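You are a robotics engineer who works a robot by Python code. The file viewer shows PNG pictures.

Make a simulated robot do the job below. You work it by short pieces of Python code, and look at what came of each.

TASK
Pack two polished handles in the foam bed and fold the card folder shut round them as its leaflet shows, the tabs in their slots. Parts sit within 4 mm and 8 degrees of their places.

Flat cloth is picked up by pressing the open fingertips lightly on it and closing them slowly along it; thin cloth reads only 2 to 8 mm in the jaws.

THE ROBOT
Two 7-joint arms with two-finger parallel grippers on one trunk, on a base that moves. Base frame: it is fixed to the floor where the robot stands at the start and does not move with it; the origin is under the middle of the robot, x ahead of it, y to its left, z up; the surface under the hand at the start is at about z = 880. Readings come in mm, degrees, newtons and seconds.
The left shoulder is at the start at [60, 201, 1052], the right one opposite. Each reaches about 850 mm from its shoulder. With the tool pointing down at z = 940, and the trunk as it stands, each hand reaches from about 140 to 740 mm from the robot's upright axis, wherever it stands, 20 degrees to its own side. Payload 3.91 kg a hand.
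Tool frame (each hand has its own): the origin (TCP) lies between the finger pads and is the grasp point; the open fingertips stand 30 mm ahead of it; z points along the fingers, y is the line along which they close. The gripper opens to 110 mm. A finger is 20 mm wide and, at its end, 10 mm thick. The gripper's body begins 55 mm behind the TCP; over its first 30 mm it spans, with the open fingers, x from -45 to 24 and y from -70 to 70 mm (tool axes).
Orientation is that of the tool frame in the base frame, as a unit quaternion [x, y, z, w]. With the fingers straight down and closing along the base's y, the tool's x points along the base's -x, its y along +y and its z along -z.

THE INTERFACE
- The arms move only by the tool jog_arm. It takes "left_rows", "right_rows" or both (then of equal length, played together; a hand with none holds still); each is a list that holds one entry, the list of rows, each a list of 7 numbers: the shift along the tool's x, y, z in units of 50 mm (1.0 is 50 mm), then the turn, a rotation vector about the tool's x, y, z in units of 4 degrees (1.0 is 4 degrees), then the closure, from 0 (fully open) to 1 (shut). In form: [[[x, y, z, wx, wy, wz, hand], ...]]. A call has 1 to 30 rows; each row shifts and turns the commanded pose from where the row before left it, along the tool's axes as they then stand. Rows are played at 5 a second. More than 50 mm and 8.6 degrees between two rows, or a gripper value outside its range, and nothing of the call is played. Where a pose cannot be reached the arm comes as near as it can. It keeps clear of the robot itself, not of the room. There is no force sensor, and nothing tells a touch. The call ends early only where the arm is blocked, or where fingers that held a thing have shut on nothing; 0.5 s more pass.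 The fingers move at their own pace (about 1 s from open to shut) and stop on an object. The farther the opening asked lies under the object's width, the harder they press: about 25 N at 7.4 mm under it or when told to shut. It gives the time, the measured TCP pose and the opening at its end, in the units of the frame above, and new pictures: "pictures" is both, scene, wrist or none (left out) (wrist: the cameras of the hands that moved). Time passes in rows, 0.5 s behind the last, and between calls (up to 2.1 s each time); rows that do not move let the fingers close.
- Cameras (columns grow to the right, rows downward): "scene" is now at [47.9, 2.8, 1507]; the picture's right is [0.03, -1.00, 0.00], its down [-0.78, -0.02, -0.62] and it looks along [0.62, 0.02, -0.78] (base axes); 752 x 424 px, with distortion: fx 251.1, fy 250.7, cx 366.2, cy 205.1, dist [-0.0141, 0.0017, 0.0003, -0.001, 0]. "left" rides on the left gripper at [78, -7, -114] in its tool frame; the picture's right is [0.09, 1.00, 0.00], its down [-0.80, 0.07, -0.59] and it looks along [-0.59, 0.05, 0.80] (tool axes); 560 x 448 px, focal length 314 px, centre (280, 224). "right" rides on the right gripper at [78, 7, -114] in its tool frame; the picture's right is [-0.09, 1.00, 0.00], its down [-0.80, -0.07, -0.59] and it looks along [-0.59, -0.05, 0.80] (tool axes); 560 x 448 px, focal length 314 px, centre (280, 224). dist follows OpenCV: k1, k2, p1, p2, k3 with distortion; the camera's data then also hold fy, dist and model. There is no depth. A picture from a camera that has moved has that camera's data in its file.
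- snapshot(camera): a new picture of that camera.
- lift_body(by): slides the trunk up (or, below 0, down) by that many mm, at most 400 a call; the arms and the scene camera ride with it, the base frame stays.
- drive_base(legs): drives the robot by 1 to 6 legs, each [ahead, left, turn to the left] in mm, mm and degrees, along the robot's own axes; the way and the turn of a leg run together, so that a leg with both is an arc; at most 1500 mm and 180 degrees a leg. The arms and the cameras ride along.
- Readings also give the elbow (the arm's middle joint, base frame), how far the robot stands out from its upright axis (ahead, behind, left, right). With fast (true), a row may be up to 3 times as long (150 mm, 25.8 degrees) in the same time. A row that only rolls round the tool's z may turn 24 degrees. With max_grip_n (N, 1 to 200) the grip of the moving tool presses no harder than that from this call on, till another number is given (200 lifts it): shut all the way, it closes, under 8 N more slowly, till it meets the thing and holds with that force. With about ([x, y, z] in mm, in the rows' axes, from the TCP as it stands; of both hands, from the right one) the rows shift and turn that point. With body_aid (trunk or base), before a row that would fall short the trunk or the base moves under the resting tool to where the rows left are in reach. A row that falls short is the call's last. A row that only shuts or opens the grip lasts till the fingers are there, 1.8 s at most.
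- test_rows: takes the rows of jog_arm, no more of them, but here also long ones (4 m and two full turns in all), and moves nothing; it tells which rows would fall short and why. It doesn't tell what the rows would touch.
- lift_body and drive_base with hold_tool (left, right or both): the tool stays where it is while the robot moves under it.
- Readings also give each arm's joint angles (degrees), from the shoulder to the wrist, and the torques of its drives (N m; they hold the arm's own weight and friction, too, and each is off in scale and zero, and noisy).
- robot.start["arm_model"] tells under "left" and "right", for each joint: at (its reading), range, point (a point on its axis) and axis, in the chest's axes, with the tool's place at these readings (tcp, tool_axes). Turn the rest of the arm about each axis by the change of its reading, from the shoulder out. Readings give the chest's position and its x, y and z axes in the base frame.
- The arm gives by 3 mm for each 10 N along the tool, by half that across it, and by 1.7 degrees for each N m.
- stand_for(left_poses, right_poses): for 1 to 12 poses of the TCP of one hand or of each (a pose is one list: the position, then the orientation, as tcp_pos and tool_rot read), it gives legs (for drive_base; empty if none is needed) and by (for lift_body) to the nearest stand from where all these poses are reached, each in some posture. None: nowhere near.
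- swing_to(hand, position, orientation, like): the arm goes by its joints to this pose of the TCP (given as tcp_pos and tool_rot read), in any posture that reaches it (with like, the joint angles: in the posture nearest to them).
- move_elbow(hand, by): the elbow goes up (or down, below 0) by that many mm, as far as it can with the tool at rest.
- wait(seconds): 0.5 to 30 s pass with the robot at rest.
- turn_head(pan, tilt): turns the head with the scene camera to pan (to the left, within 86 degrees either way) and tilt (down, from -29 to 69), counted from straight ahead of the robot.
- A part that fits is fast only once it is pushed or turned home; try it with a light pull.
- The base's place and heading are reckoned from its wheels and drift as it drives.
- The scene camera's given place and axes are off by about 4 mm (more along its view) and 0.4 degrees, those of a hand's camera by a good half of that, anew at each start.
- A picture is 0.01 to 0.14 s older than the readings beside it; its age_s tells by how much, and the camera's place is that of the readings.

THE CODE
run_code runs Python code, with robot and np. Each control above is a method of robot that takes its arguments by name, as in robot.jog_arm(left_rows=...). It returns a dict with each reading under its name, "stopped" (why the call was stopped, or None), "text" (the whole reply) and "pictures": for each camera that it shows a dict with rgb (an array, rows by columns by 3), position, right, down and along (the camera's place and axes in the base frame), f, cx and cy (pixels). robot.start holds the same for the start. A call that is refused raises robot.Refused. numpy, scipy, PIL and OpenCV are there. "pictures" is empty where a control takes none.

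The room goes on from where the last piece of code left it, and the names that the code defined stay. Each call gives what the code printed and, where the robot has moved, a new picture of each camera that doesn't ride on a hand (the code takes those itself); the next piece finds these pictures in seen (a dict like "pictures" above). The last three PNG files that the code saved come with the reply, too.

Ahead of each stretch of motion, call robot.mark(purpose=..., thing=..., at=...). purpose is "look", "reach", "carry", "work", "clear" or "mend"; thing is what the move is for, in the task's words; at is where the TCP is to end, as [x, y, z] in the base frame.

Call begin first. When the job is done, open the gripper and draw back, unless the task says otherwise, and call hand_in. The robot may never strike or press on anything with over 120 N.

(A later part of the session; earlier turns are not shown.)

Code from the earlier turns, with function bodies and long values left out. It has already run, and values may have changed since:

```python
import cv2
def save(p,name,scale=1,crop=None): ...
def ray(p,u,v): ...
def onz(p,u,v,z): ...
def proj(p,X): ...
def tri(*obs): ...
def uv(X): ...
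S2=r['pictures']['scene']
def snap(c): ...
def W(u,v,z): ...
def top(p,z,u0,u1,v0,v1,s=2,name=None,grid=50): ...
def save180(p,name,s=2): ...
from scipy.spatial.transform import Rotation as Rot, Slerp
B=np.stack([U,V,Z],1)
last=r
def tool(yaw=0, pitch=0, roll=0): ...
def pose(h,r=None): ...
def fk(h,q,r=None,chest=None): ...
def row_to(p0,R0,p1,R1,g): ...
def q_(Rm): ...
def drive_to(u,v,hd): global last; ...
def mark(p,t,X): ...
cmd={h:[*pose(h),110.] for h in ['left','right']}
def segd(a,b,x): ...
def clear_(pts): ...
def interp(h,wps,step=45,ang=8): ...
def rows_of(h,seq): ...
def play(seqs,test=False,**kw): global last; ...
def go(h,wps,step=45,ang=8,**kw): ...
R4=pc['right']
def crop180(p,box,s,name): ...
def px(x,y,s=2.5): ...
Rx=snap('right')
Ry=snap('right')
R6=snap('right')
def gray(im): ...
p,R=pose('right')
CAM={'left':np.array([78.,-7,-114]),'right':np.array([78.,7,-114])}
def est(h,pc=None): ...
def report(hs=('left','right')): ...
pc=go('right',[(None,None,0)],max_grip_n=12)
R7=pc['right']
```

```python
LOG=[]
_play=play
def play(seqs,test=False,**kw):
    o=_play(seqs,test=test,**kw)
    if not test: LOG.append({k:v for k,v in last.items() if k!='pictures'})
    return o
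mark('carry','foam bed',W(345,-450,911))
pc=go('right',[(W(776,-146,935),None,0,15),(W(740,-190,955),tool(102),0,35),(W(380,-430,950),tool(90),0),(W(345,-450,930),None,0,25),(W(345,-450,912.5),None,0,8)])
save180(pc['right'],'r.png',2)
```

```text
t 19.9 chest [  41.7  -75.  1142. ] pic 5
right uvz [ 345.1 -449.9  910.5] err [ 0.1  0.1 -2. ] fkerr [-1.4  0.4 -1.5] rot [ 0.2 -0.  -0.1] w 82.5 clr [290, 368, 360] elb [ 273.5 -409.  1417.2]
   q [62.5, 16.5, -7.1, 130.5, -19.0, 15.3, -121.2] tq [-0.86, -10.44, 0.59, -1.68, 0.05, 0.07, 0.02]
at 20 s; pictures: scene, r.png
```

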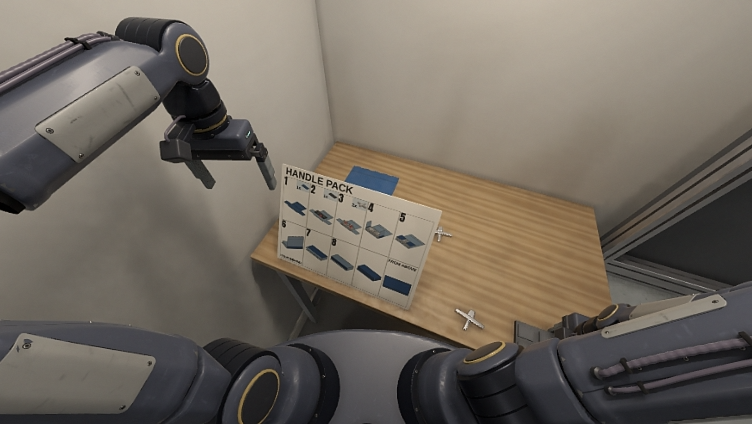

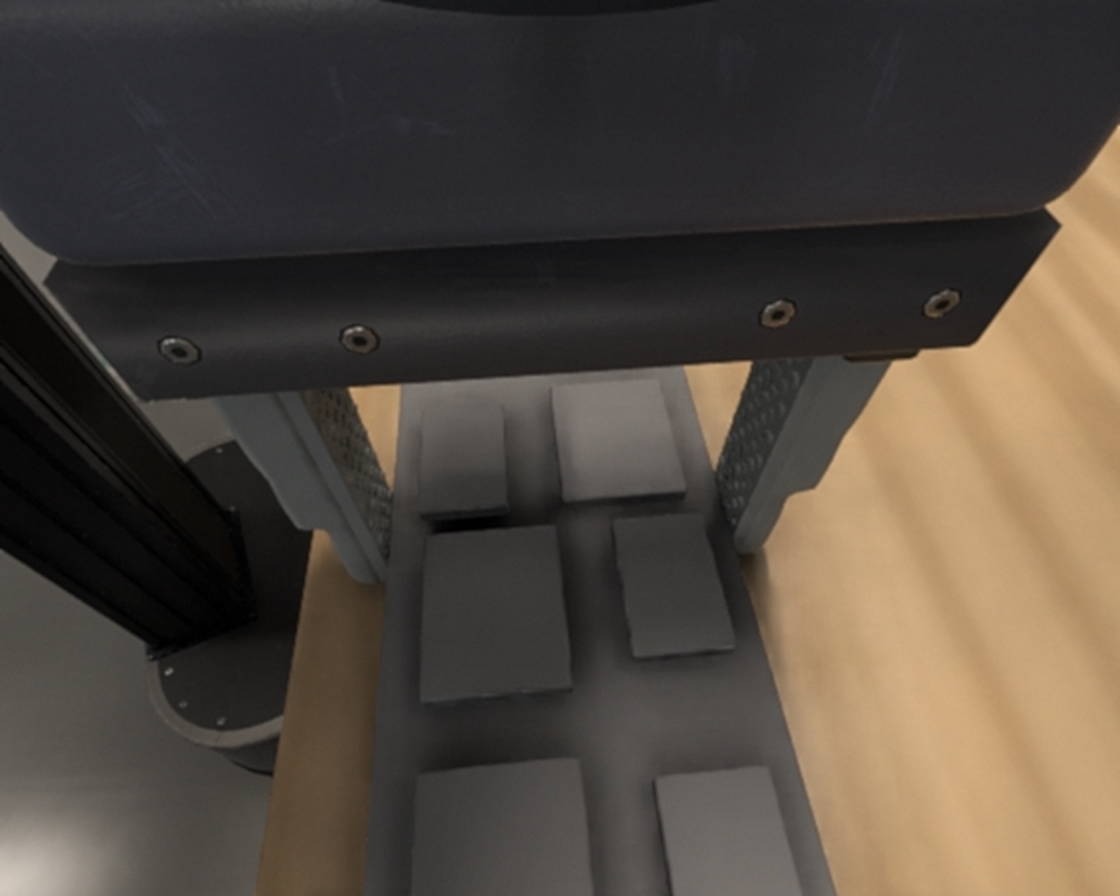

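```python
mark('clear','foam bed',W(345,-450,950))
go('right',[(None,None,102),(W(345,-450,945),None,102,20)])
mark('reach','card folder',W(586,50,909))
cmd['right'][0]=cmd['right'][0]+W(0,0,-1.5)
pc=go('right',[(W(480,-270,985),tool(90,12),102),(W(590,-30,1000),tool(90,28),102)])
R8=snap('right');save180(R8,'r.png',2.5)
top(R8,879,480,820,-60,420,3,'t.png',grid=20);
```

```text
t 21.5 chest [  41.8  -75.  1141.9] pic 6
right uvz [ 345.1 -448.7  942.4] err [ 0.1  1.3 -2.6] fkerr [-1.   0.9 -2.3] rot [ 0.2  0.1 -0.1] w 102.2 clr [290, 370, 359] elb [ 246.3 -387.8 1437.4]
   q [62.9, 9.7, -5.3, 130.8, -17.4, 21.9, -122.6] tq [-0.89, -9.87, 0.29, -2.47, 0.03, -0.09, 0.05]
t 24.4 chest [  41.7  -74.1 1141.2] pic 7
right uvz [ 587.8  -30.2 1001.9] err [-2.2 -0.2  1.9] fkerr [-3.2 -0.7  3.5] rot [-0.3 -0.2 -0.2] w 102.2 clr [261, 138, 140] elb [ 407.2 -302.3 1371. ]
   q [13.8, 38.9, 16.3, 95.5, -6.1, 37.4, -68.8] tq [-4.54, -15.5, 3.48, -3.79, 0.37, -0.32, 0.05]
at 24 s; pictures: scene, r.png, t.png
```

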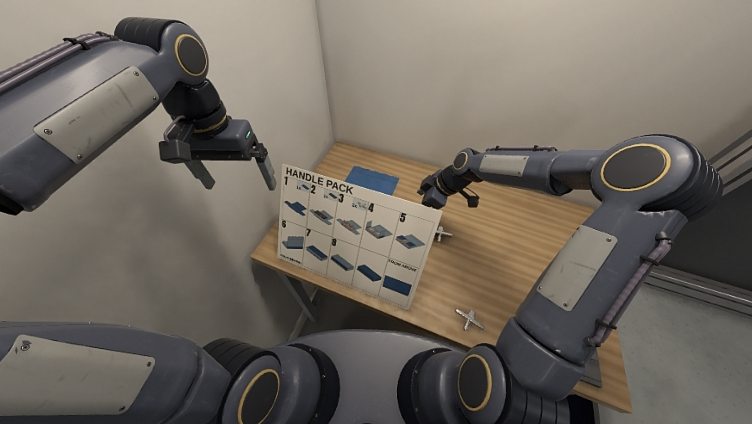

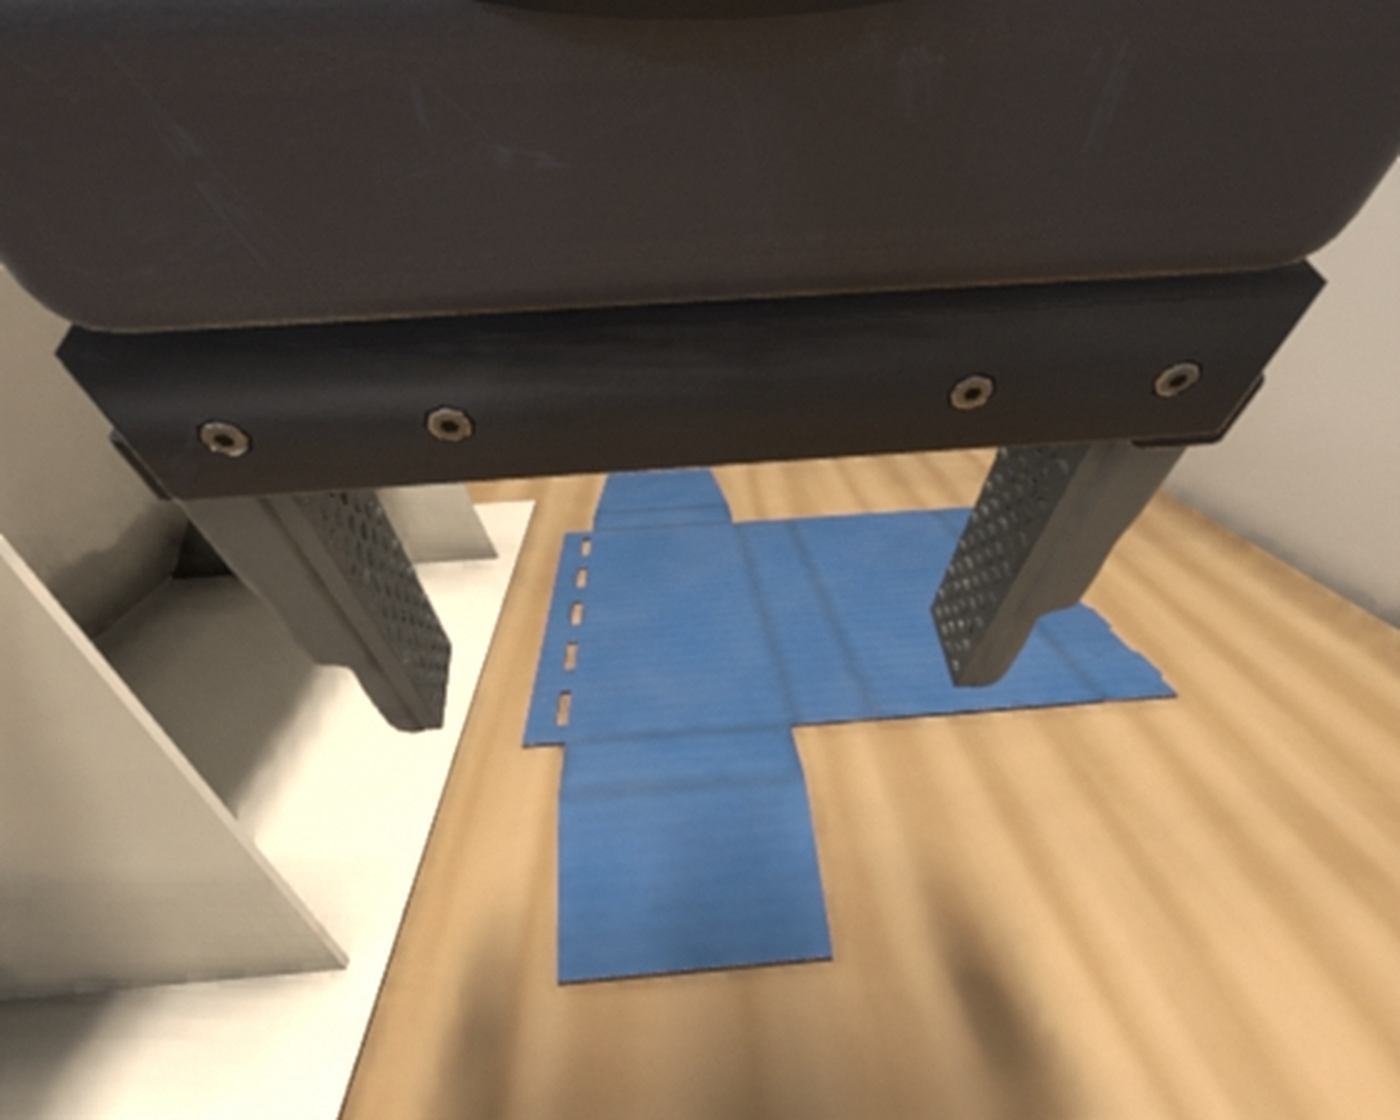

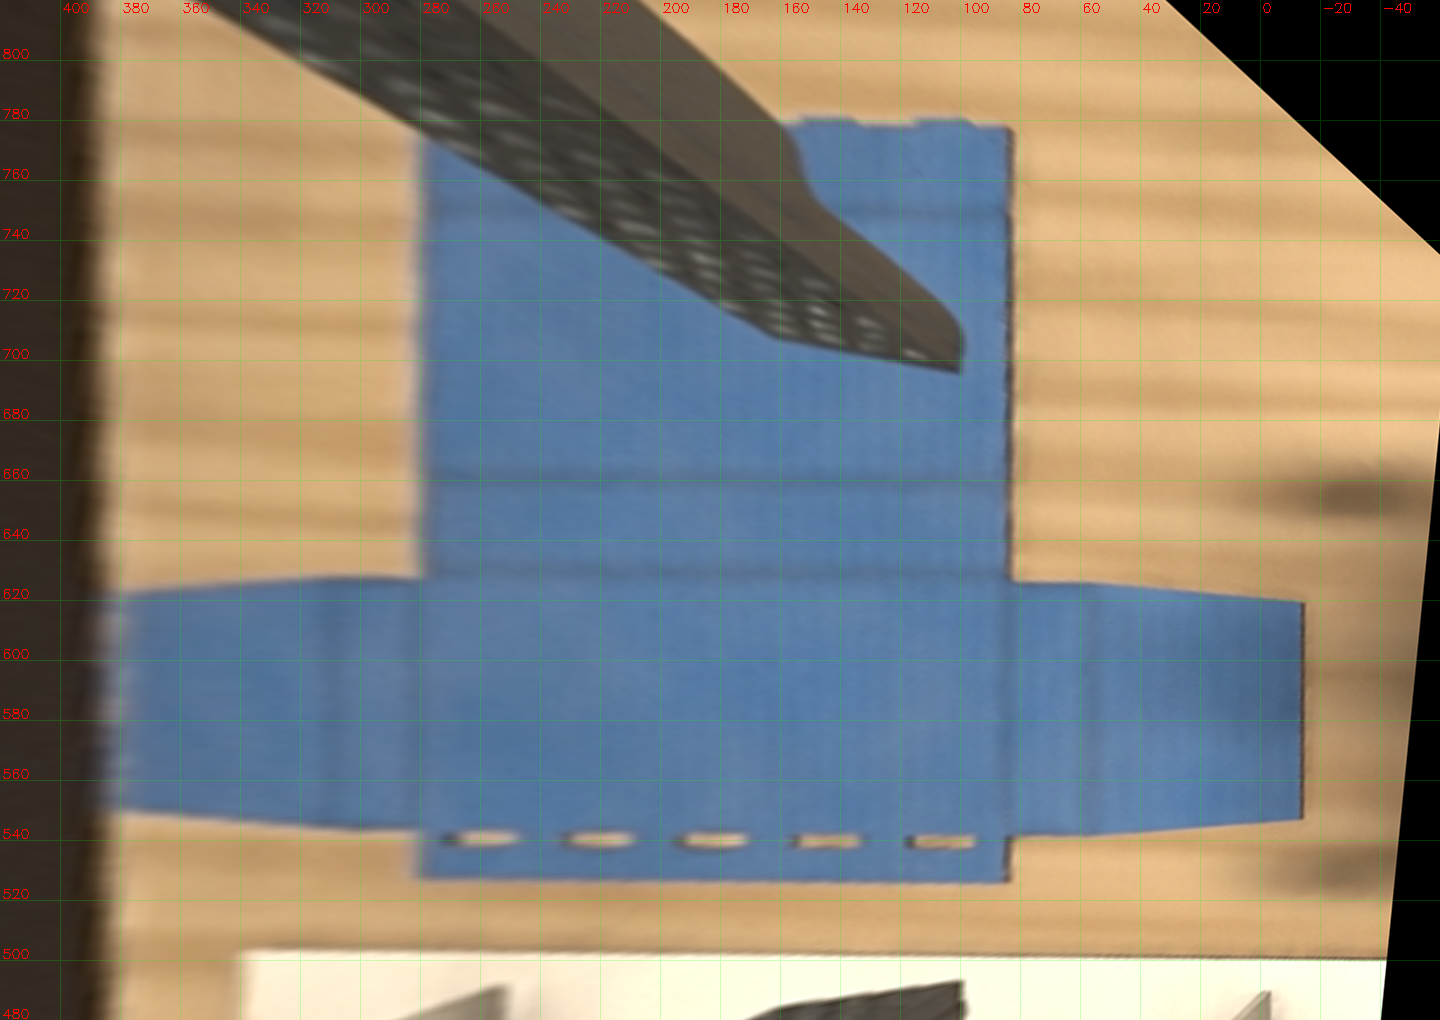

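```python
wp=[(W(585,45,945),tool(90,0),104,30),(W(584,58,917),None,104,14)]
go('right',wp,test=True)
pc=go('right',wp)
R9=snap('right');save180(R9,'r.png',2.5)
top(R9,879,500,680,-40,160,6,'t.png',grid=10);
```

```text
7 every row is in reach
t 26.3 chest [  42.3  -73.5 1141.6] pic 8
right uvz [584.7  57.9 917.2] err [ 0.7 -0.1  0.2] fkerr [-1.4 -0.8  1.1] rot [ 0.1  0.1 -0.1] w 102.2 clr [156, 84, 141] elb [ 427.  -125.1 1322.8]
   q [-16.1, 61.2, -3.3, 75.8, -21.6, 50.2, -40.5] tq [-6.17, -17.42, 1.42, -4.17, -0.03, -0.11, 0.14]
at 26 s; pictures: scene, r.png, t.png
```

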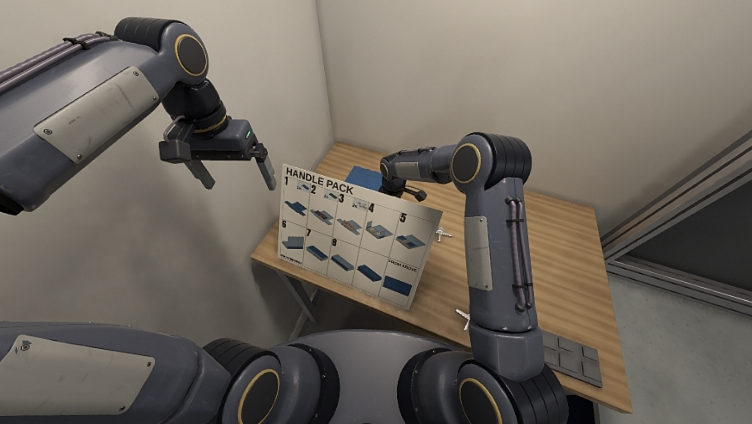

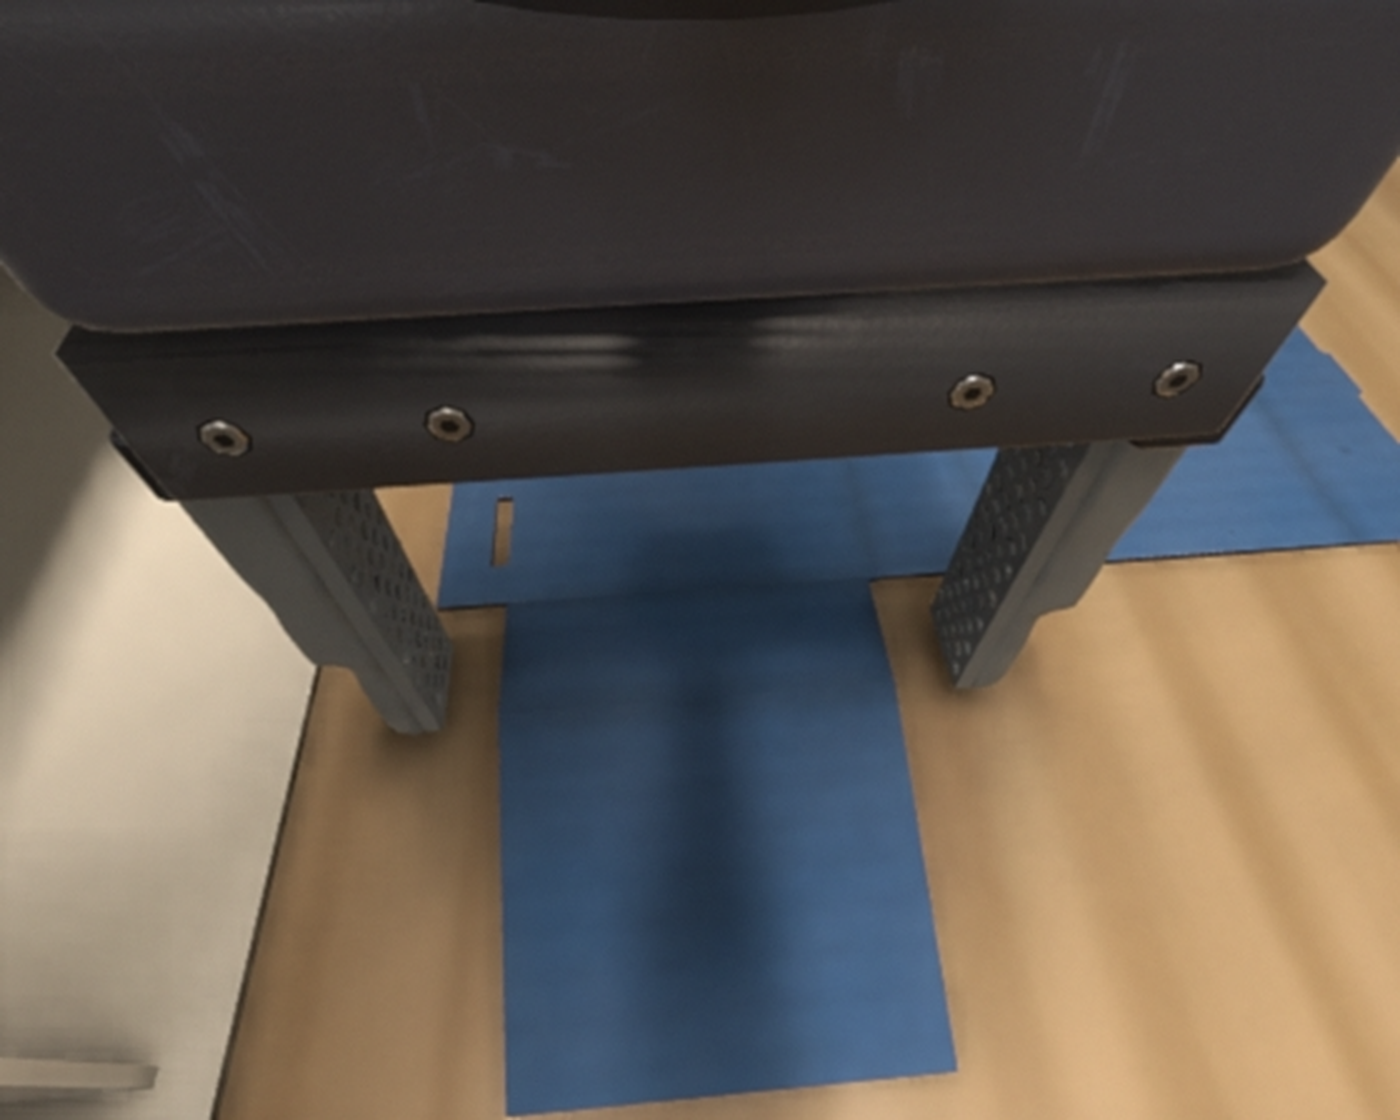

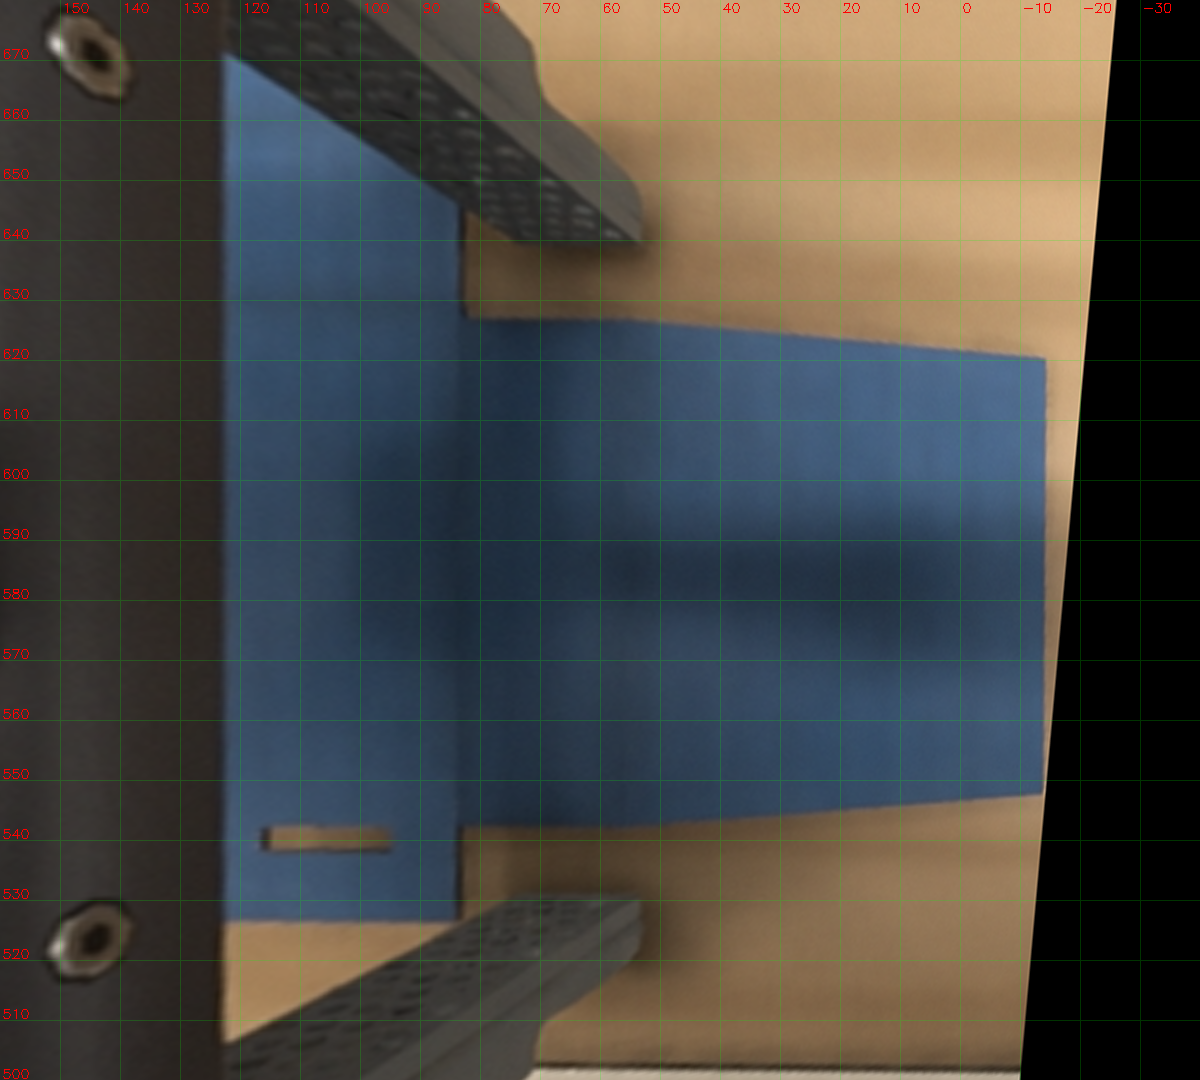

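```python
pc=go('right',[(W(584,61,905.5),None,None,4)])
R10=snap('right')
top(R10,879,500,680,-40,160,6,'t.png',grid=10);print(uv(R10['position']))
```

```text
t 27.4 chest [  42.1  -73.6 1141.6] pic 9
right uvz [585.4  60.3 909.9] err [ 1.4 -0.7  4.4] fkerr [-0.  -0.4  5.7] rot [ 0.   0.  -0.2] w 101.9 clr [150, 81, 144] elb [ 428.8 -121.2 1316.9]
   q [-16.1, 62.5, -3.4, 74.8, -21.6, 49.9, -40.4] tq [-5.17, -12.26, 2.28, -2.91, 0.44, -0.45, 0.03]
[ 578.5  -17.4 1023.4]
at 27 s; pictures: scene, t.png
```

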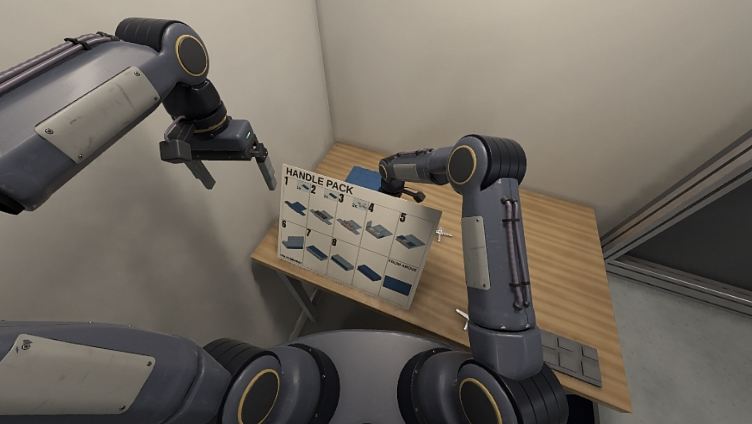

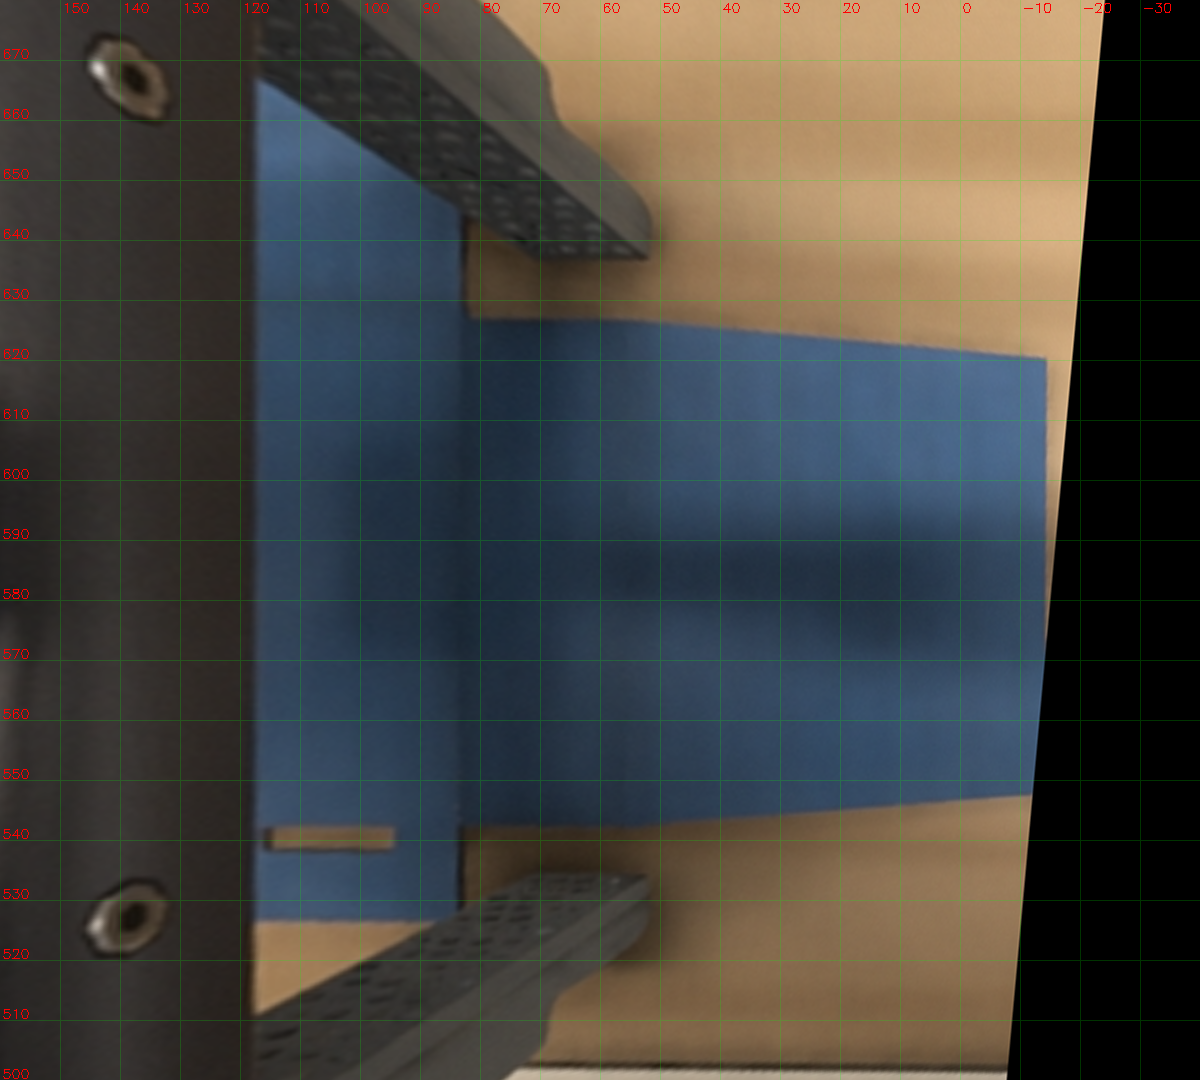

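```python
pc=go('right',[(W(583.5,61,907.5),None,94,-2),(None,None,0)],max_grip_n=15)
R11=snap('right')
top(R11,879,500,680,-40,160,6,'t.png',grid=10);print(uv(R11['position']))
```

```text
t 28.6 chest [  42.6  -73.2 1141.5] pic 10
right uvz [583.5  61.5 910.4] err [0.  0.5 2.9] fkerr [-0.9  1.1  3.6] rot [ 0.   0.  -0.2] w 84.5 clr [150, 81, 143] elb [ 428.6 -120.1 1317.5]
   q [-16.3, 62.4, -3.4, 75.1, -21.6, 49.7, -40.0] tq [-5.6, -14.29, 1.6, -2.6, 0.23, 0.04, 0.1]
[ 576.6  -15.8 1024.8]
at 29 s; pictures: scene, t.png
```

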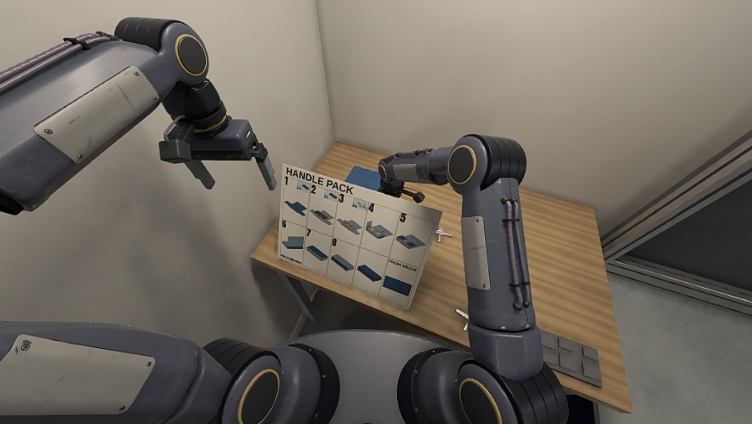

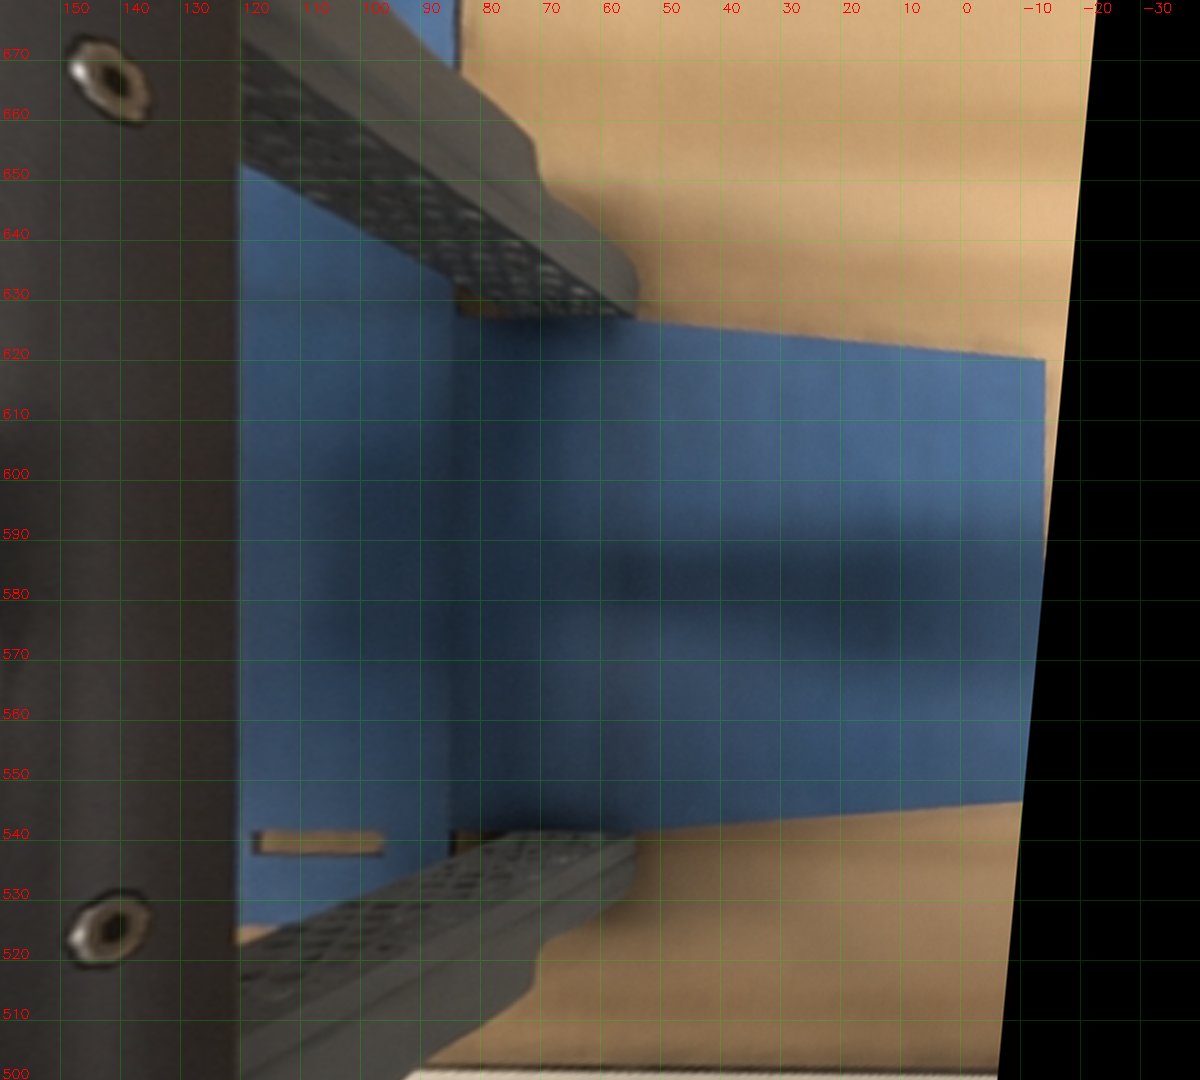

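```python
mark('carry','card folder',W(490,-520,912))
pc=go('right',[(W(584,61,912.5),None,0,-2),(W(596,54,912.5),None,0,6)])
R12=snap('right')
top(R12,881,480,680,-40,160,5,'t.png',grid=10);print(uv(R12['position']))
```

```text
t 30.0 chest [  43.5  -73.9 1140.9] pic 11
right uvz [596.3  53.  912.5] err [ 0.3 -1.   0. ] fkerr [-0.2 -1.7  0.2] rot [-0.2  0.  -0.2] w 84.5 clr [149, 88, 155] elb [ 433.8 -127.1 1314.7]
   q [-14.8, 62.3, -3.3, 73.6, -21.6, 50.9, -41.8] tq [-6.18, -18.0, 1.41, -4.47, -0.01, -0.06, 0.14]
[ 589.   -25.1 1026.8]
at 30 s; pictures: scene, t.png
```

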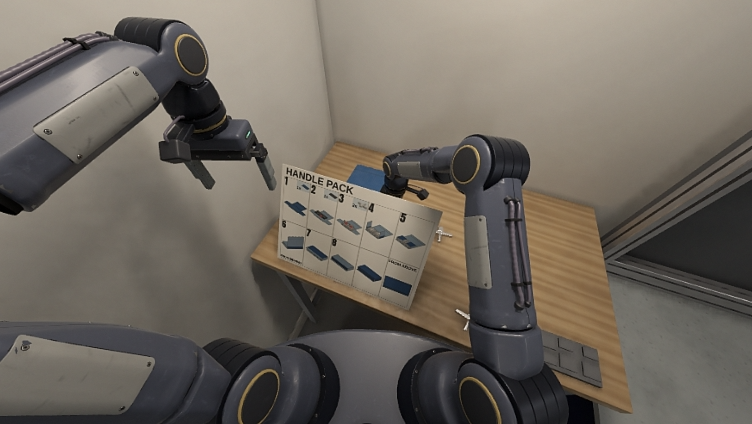

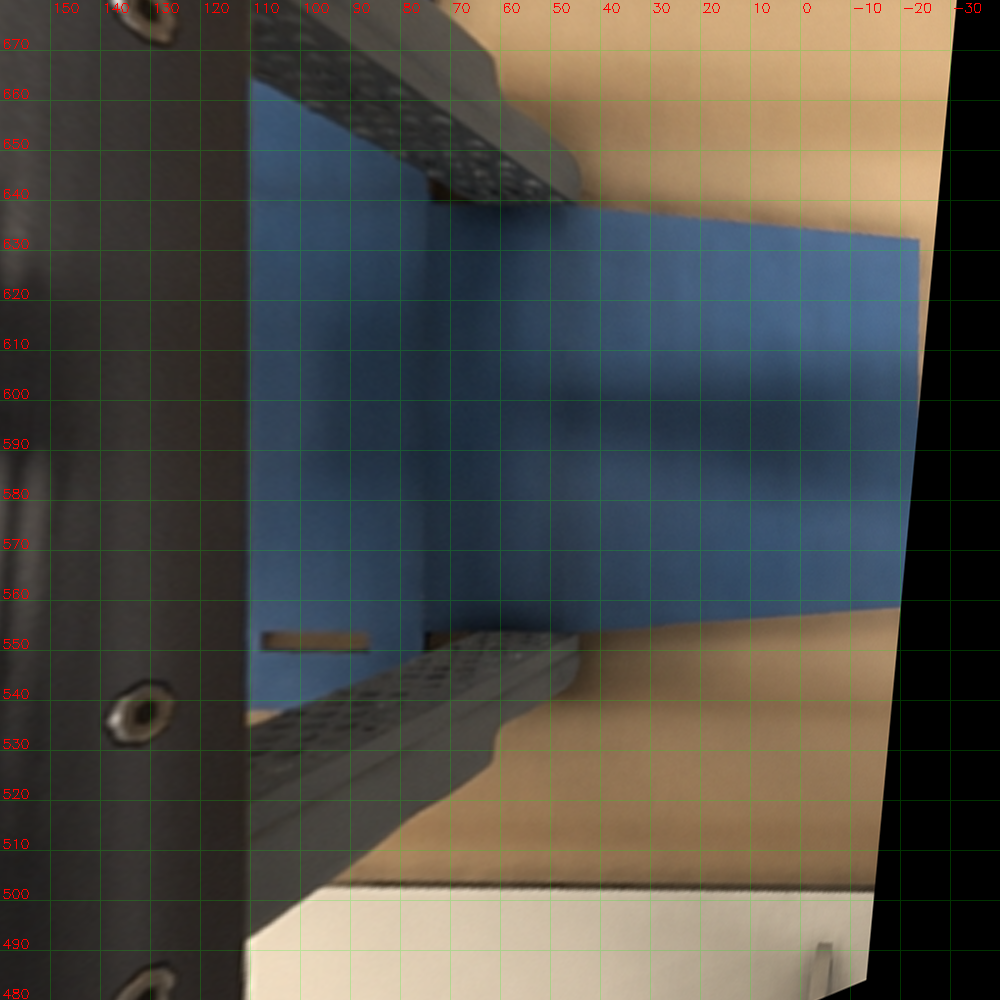

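```python
z=913
wp=[(W(668,22,z),None,0,18),(W(682,-10,z),None,0,18),(W(682,-465,z),None,0,33),(W(672,-490,z),None,0,27),(W(645,-500,z),None,0,29),(W(500,-500,z),None,0,25),(W(485,-500,z-1),None,0,15)]
go('right',wp,test=True)
pc=go('right',wp)
R13=snap('right');save180(R13,'r.png',2)
S4=snap('scene');save(S4,'s.png',2)
X,e=tri((S2,465,207),(S4,606,262));print(uv(X),e)
```

```text
31 every row is in reach
t 37.2 chest [  42.9  -76.1 1140.9] pic 12
right uvz [ 485.  -500.3  909.8] err [ 0.  -0.3 -2.2] fkerr [ 0.2 -1.2 -1.4] rot [ 0.   0.  -0.4] w 84.5 clr [290, 389, 415] elb [ 324.3 -433.3 1374.1]
   q [58.6, 28.1, 0.8, 102.2, -19.5, 34.0, -113.0] tq [-1.91, -16.07, 0.72, -3.13, -0.11, -0.14, 0.03]
[ 668.6 -629.9  867.7] [17.0, 17.0]
at 37 s; pictures: scene, r.png, s.png
```

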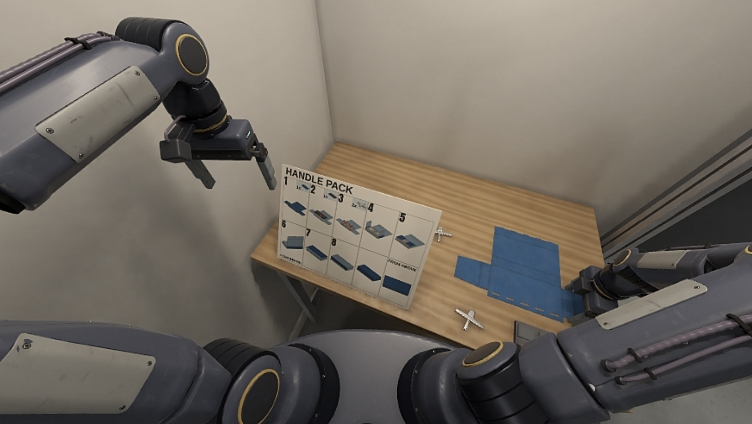

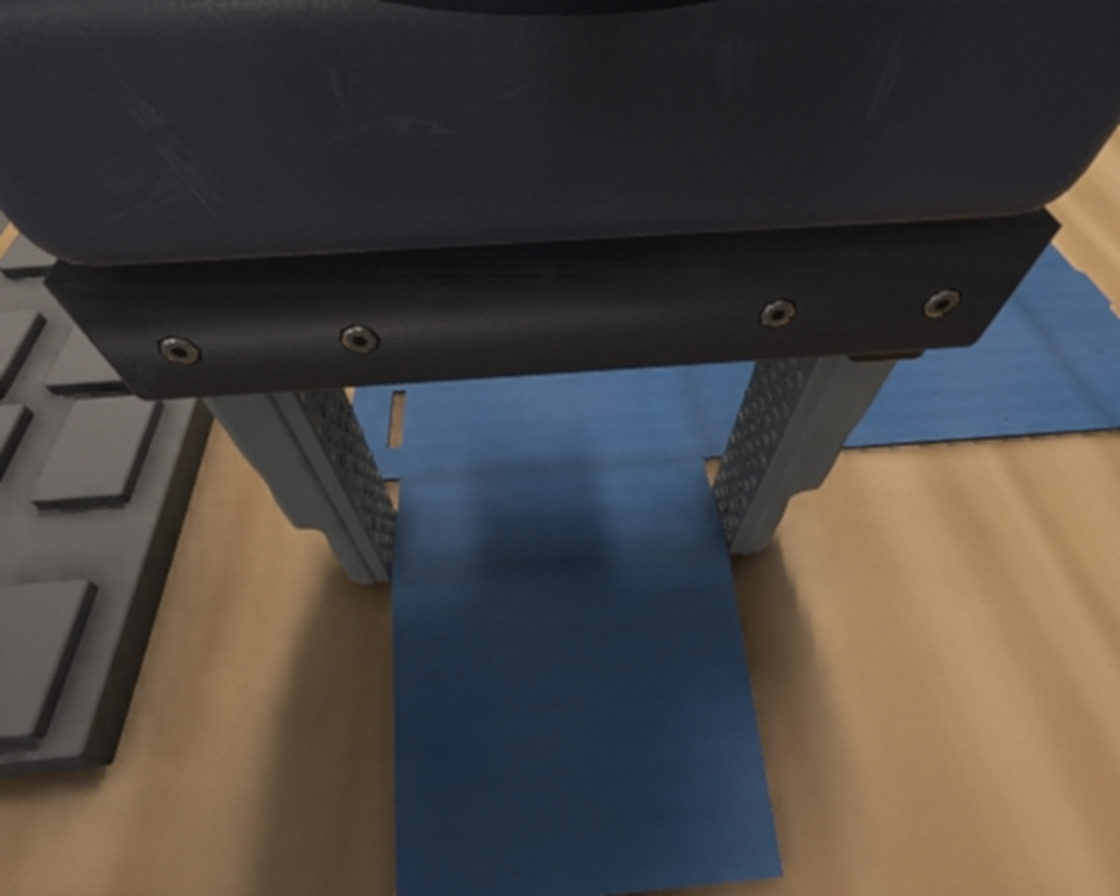

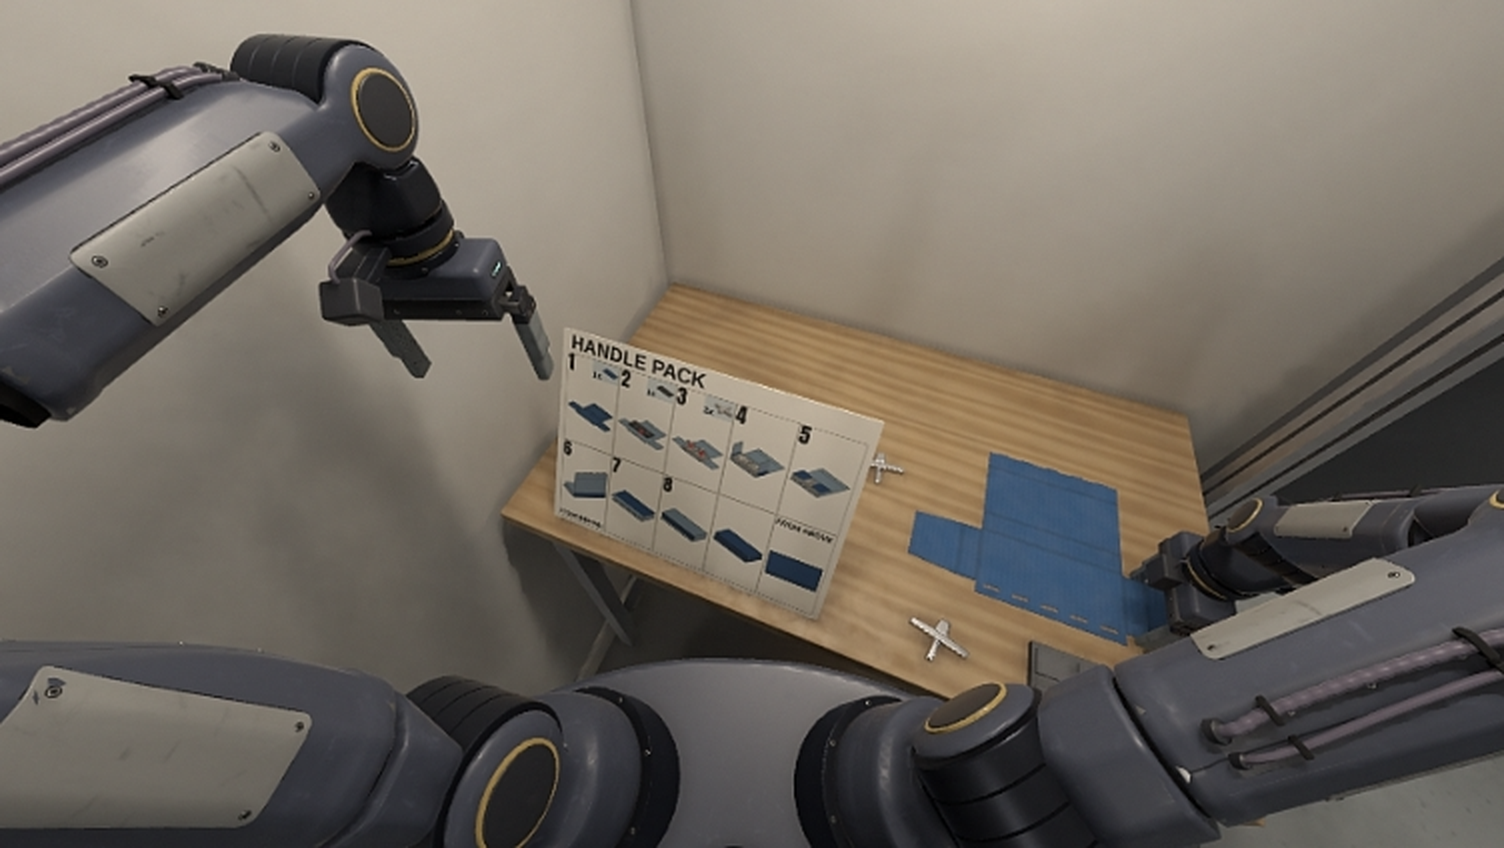

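```python
cmd['right'][0]=cmd['right'][0]+W(0,0,-1)
mark('clear','card folder',W(485,-500,940))
go('right',[(None,None,102),(W(485,-500,940),None,102,15)])
R14=snap('right')
mark('reach','foam bed',W(345,-450,912))
go('right',[(W(370,-458,944),None,102,40),(W(345,-450,934),None,102,30),(W(345,-450,912.5),None,102,11)])
R15=snap('right')
top(R14,881,400,620,-600,-380,5,'t0.png',grid=10)
top(R15,894,280,410,-540,-380,7,'t.png',grid=10);print(uv(R15['position']-pose('right')[1]@CAM['right']))
```

```text
t 38.5 chest [  42.8  -76.  1140.9] pic 13
right uvz [ 485.4 -501.1  940.5] err [ 0.4 -1.1  0.5] fkerr [-0.7 -2.5  0.5] rot [-0.1  0.1 -0.2] w 102.0 clr [290, 391, 414] elb [ 308.5 -423.9 1390.9]
   q [58.6, 23.9, 1.6, 102.3, -18.6, 38.2, -113.8] tq [-1.71, -14.89, 1.14, -3.91, 0.05, 0.02, 0.05]
t 40.3 chest [  42.7  -76.  1140.9] pic 14
right uvz [ 344.7 -449.5  911. ] err [-0.3  0.5 -1.5] fkerr [-0.8 -0.8 -1.4] rot [ 0.1  0.1 -0.2] w 102.0 clr [290, 369, 361] elb [ 269.4 -412.4 1416.5]
   q [65.6, 16.1, -3.6, 130.6, -22.7, 15.8, -117.7] tq [-1.59, -11.57, -0.08, -1.76, -0.12, -0.04, 0.13]
[ 344.3 -448.9  910.5]
at 40 s; pictures: scene, t0.png, t.png
```

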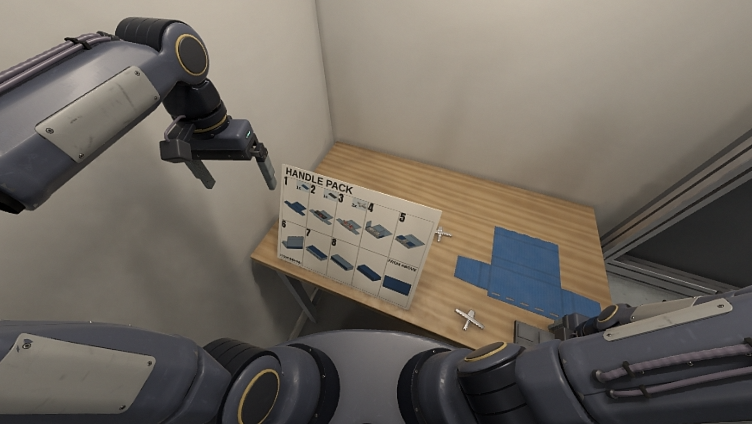

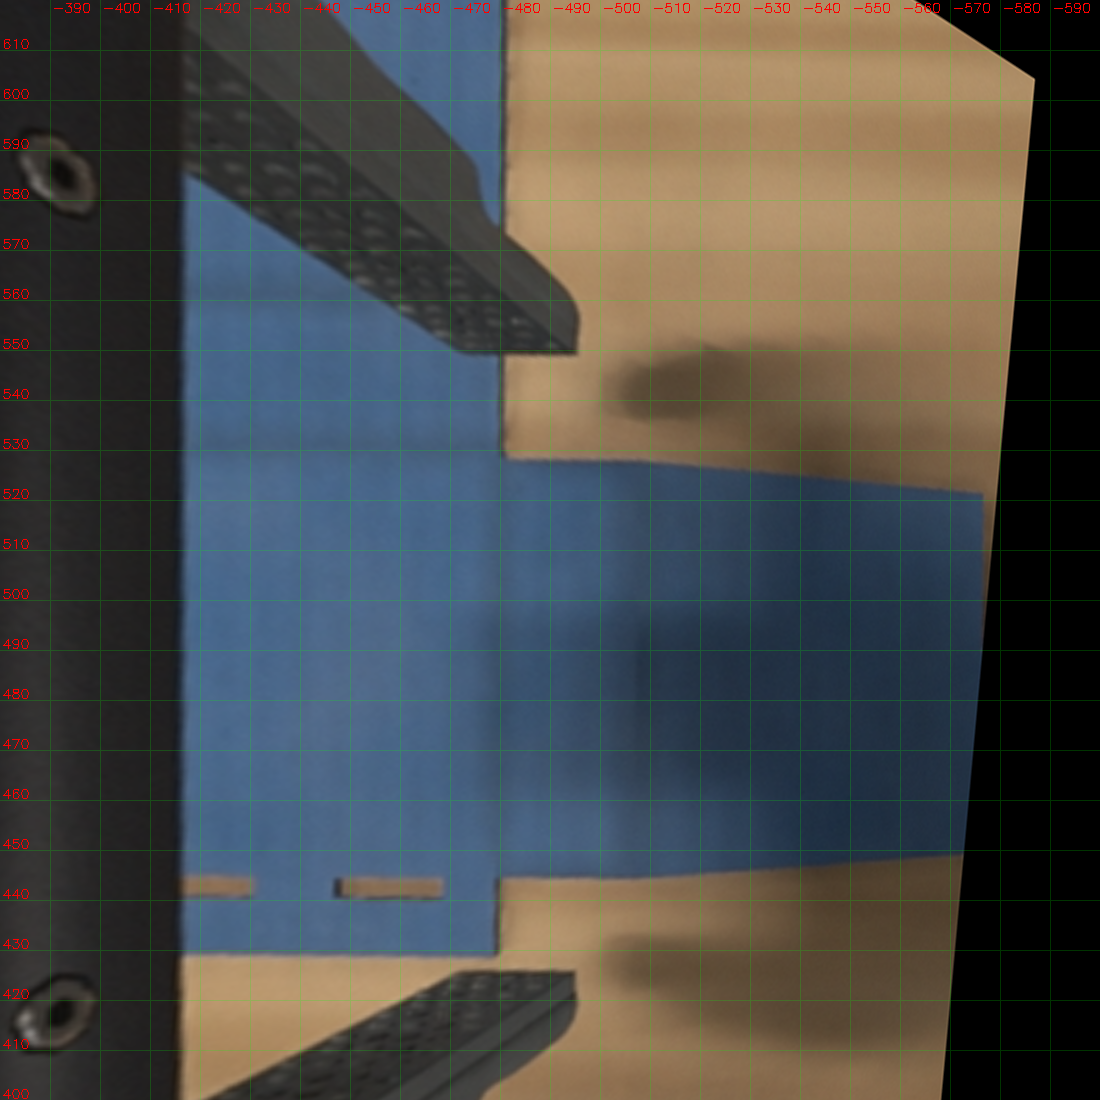

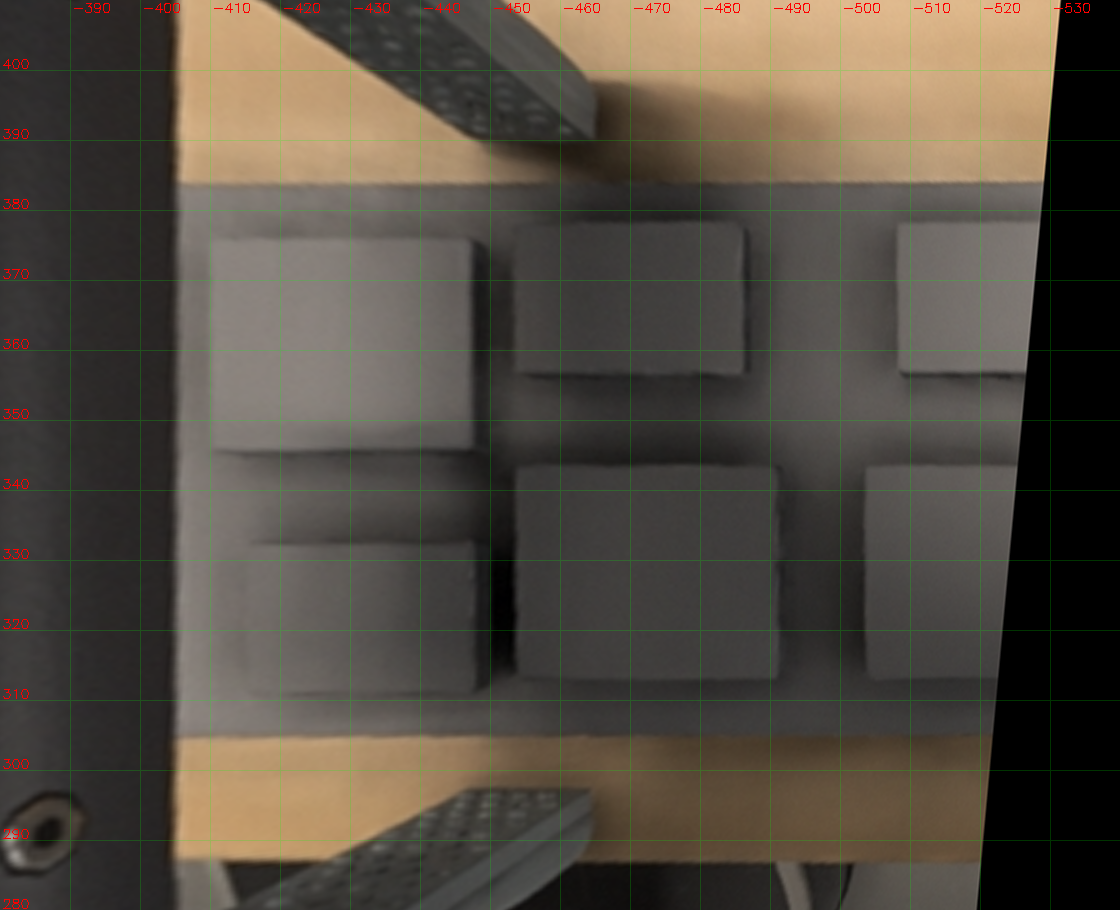

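```python
go('right',[(None,None,88),(None,None,0)],max_grip_n=12)
mark('carry','foam bed',W(486.5,-380,912))
go('right',[(W(350,-448,932),None,0,11),(W(470,-388,934),tool(89.5),0,35),(W(486.5,-380,918),None,0,13)])
R16=snap('right')
top(R16,881.5,400,580,-500,-310,6,'t0.png',grid=10)
top(R16,899.5,400,580,-500,-310,6,'t.png',grid=10);print(uv(R16['position']-pose('right')[1]@CAM['right']))
top(snap('scene'),881.5,400,720,-600,-160,3,'s.png',grid=20);
```

```text
t 42.5 chest [  42.4  -75.7 1140.9] pic 15
right uvz [ 344.8 -450.1  911.4] err [-0.2 -0.1 -1.1] fkerr [-0.9 -0.7 -1.2] rot [ 0.3 -0.  -0.1] w 82.6 clr [290, 369, 361] elb [ 268.4 -412.6 1416.5]
   q [66.2, 16.1, -3.1, 130.5, -22.2, 15.9, -118.3] tq [-0.79, -11.0, -0.17, -1.91, -0.13, -0.05, 0.14]
t 44.5 chest [  43.   -75.7 1140.9] pic 16
right uvz [ 488.6 -380.9  917.1] err [ 2.1 -0.9 -0.9] fkerr [ 1.7 -2.2 -1. ] rot [0.2 0.1 0.2] w 82.3 clr [289, 295, 298] elb [ 337.6 -388.7 1395.3]
   q [40.4, 25.4, -2.4, 115.1, -28.7, 28.8, -88.1] tq [-2.43, -12.85, 1.05, -2.31, -0.02, -0.1, 0.08]
[ 489.5 -381.8  916.7]
at 45 s; pictures: scene, t0.png, t.png, s.png
```

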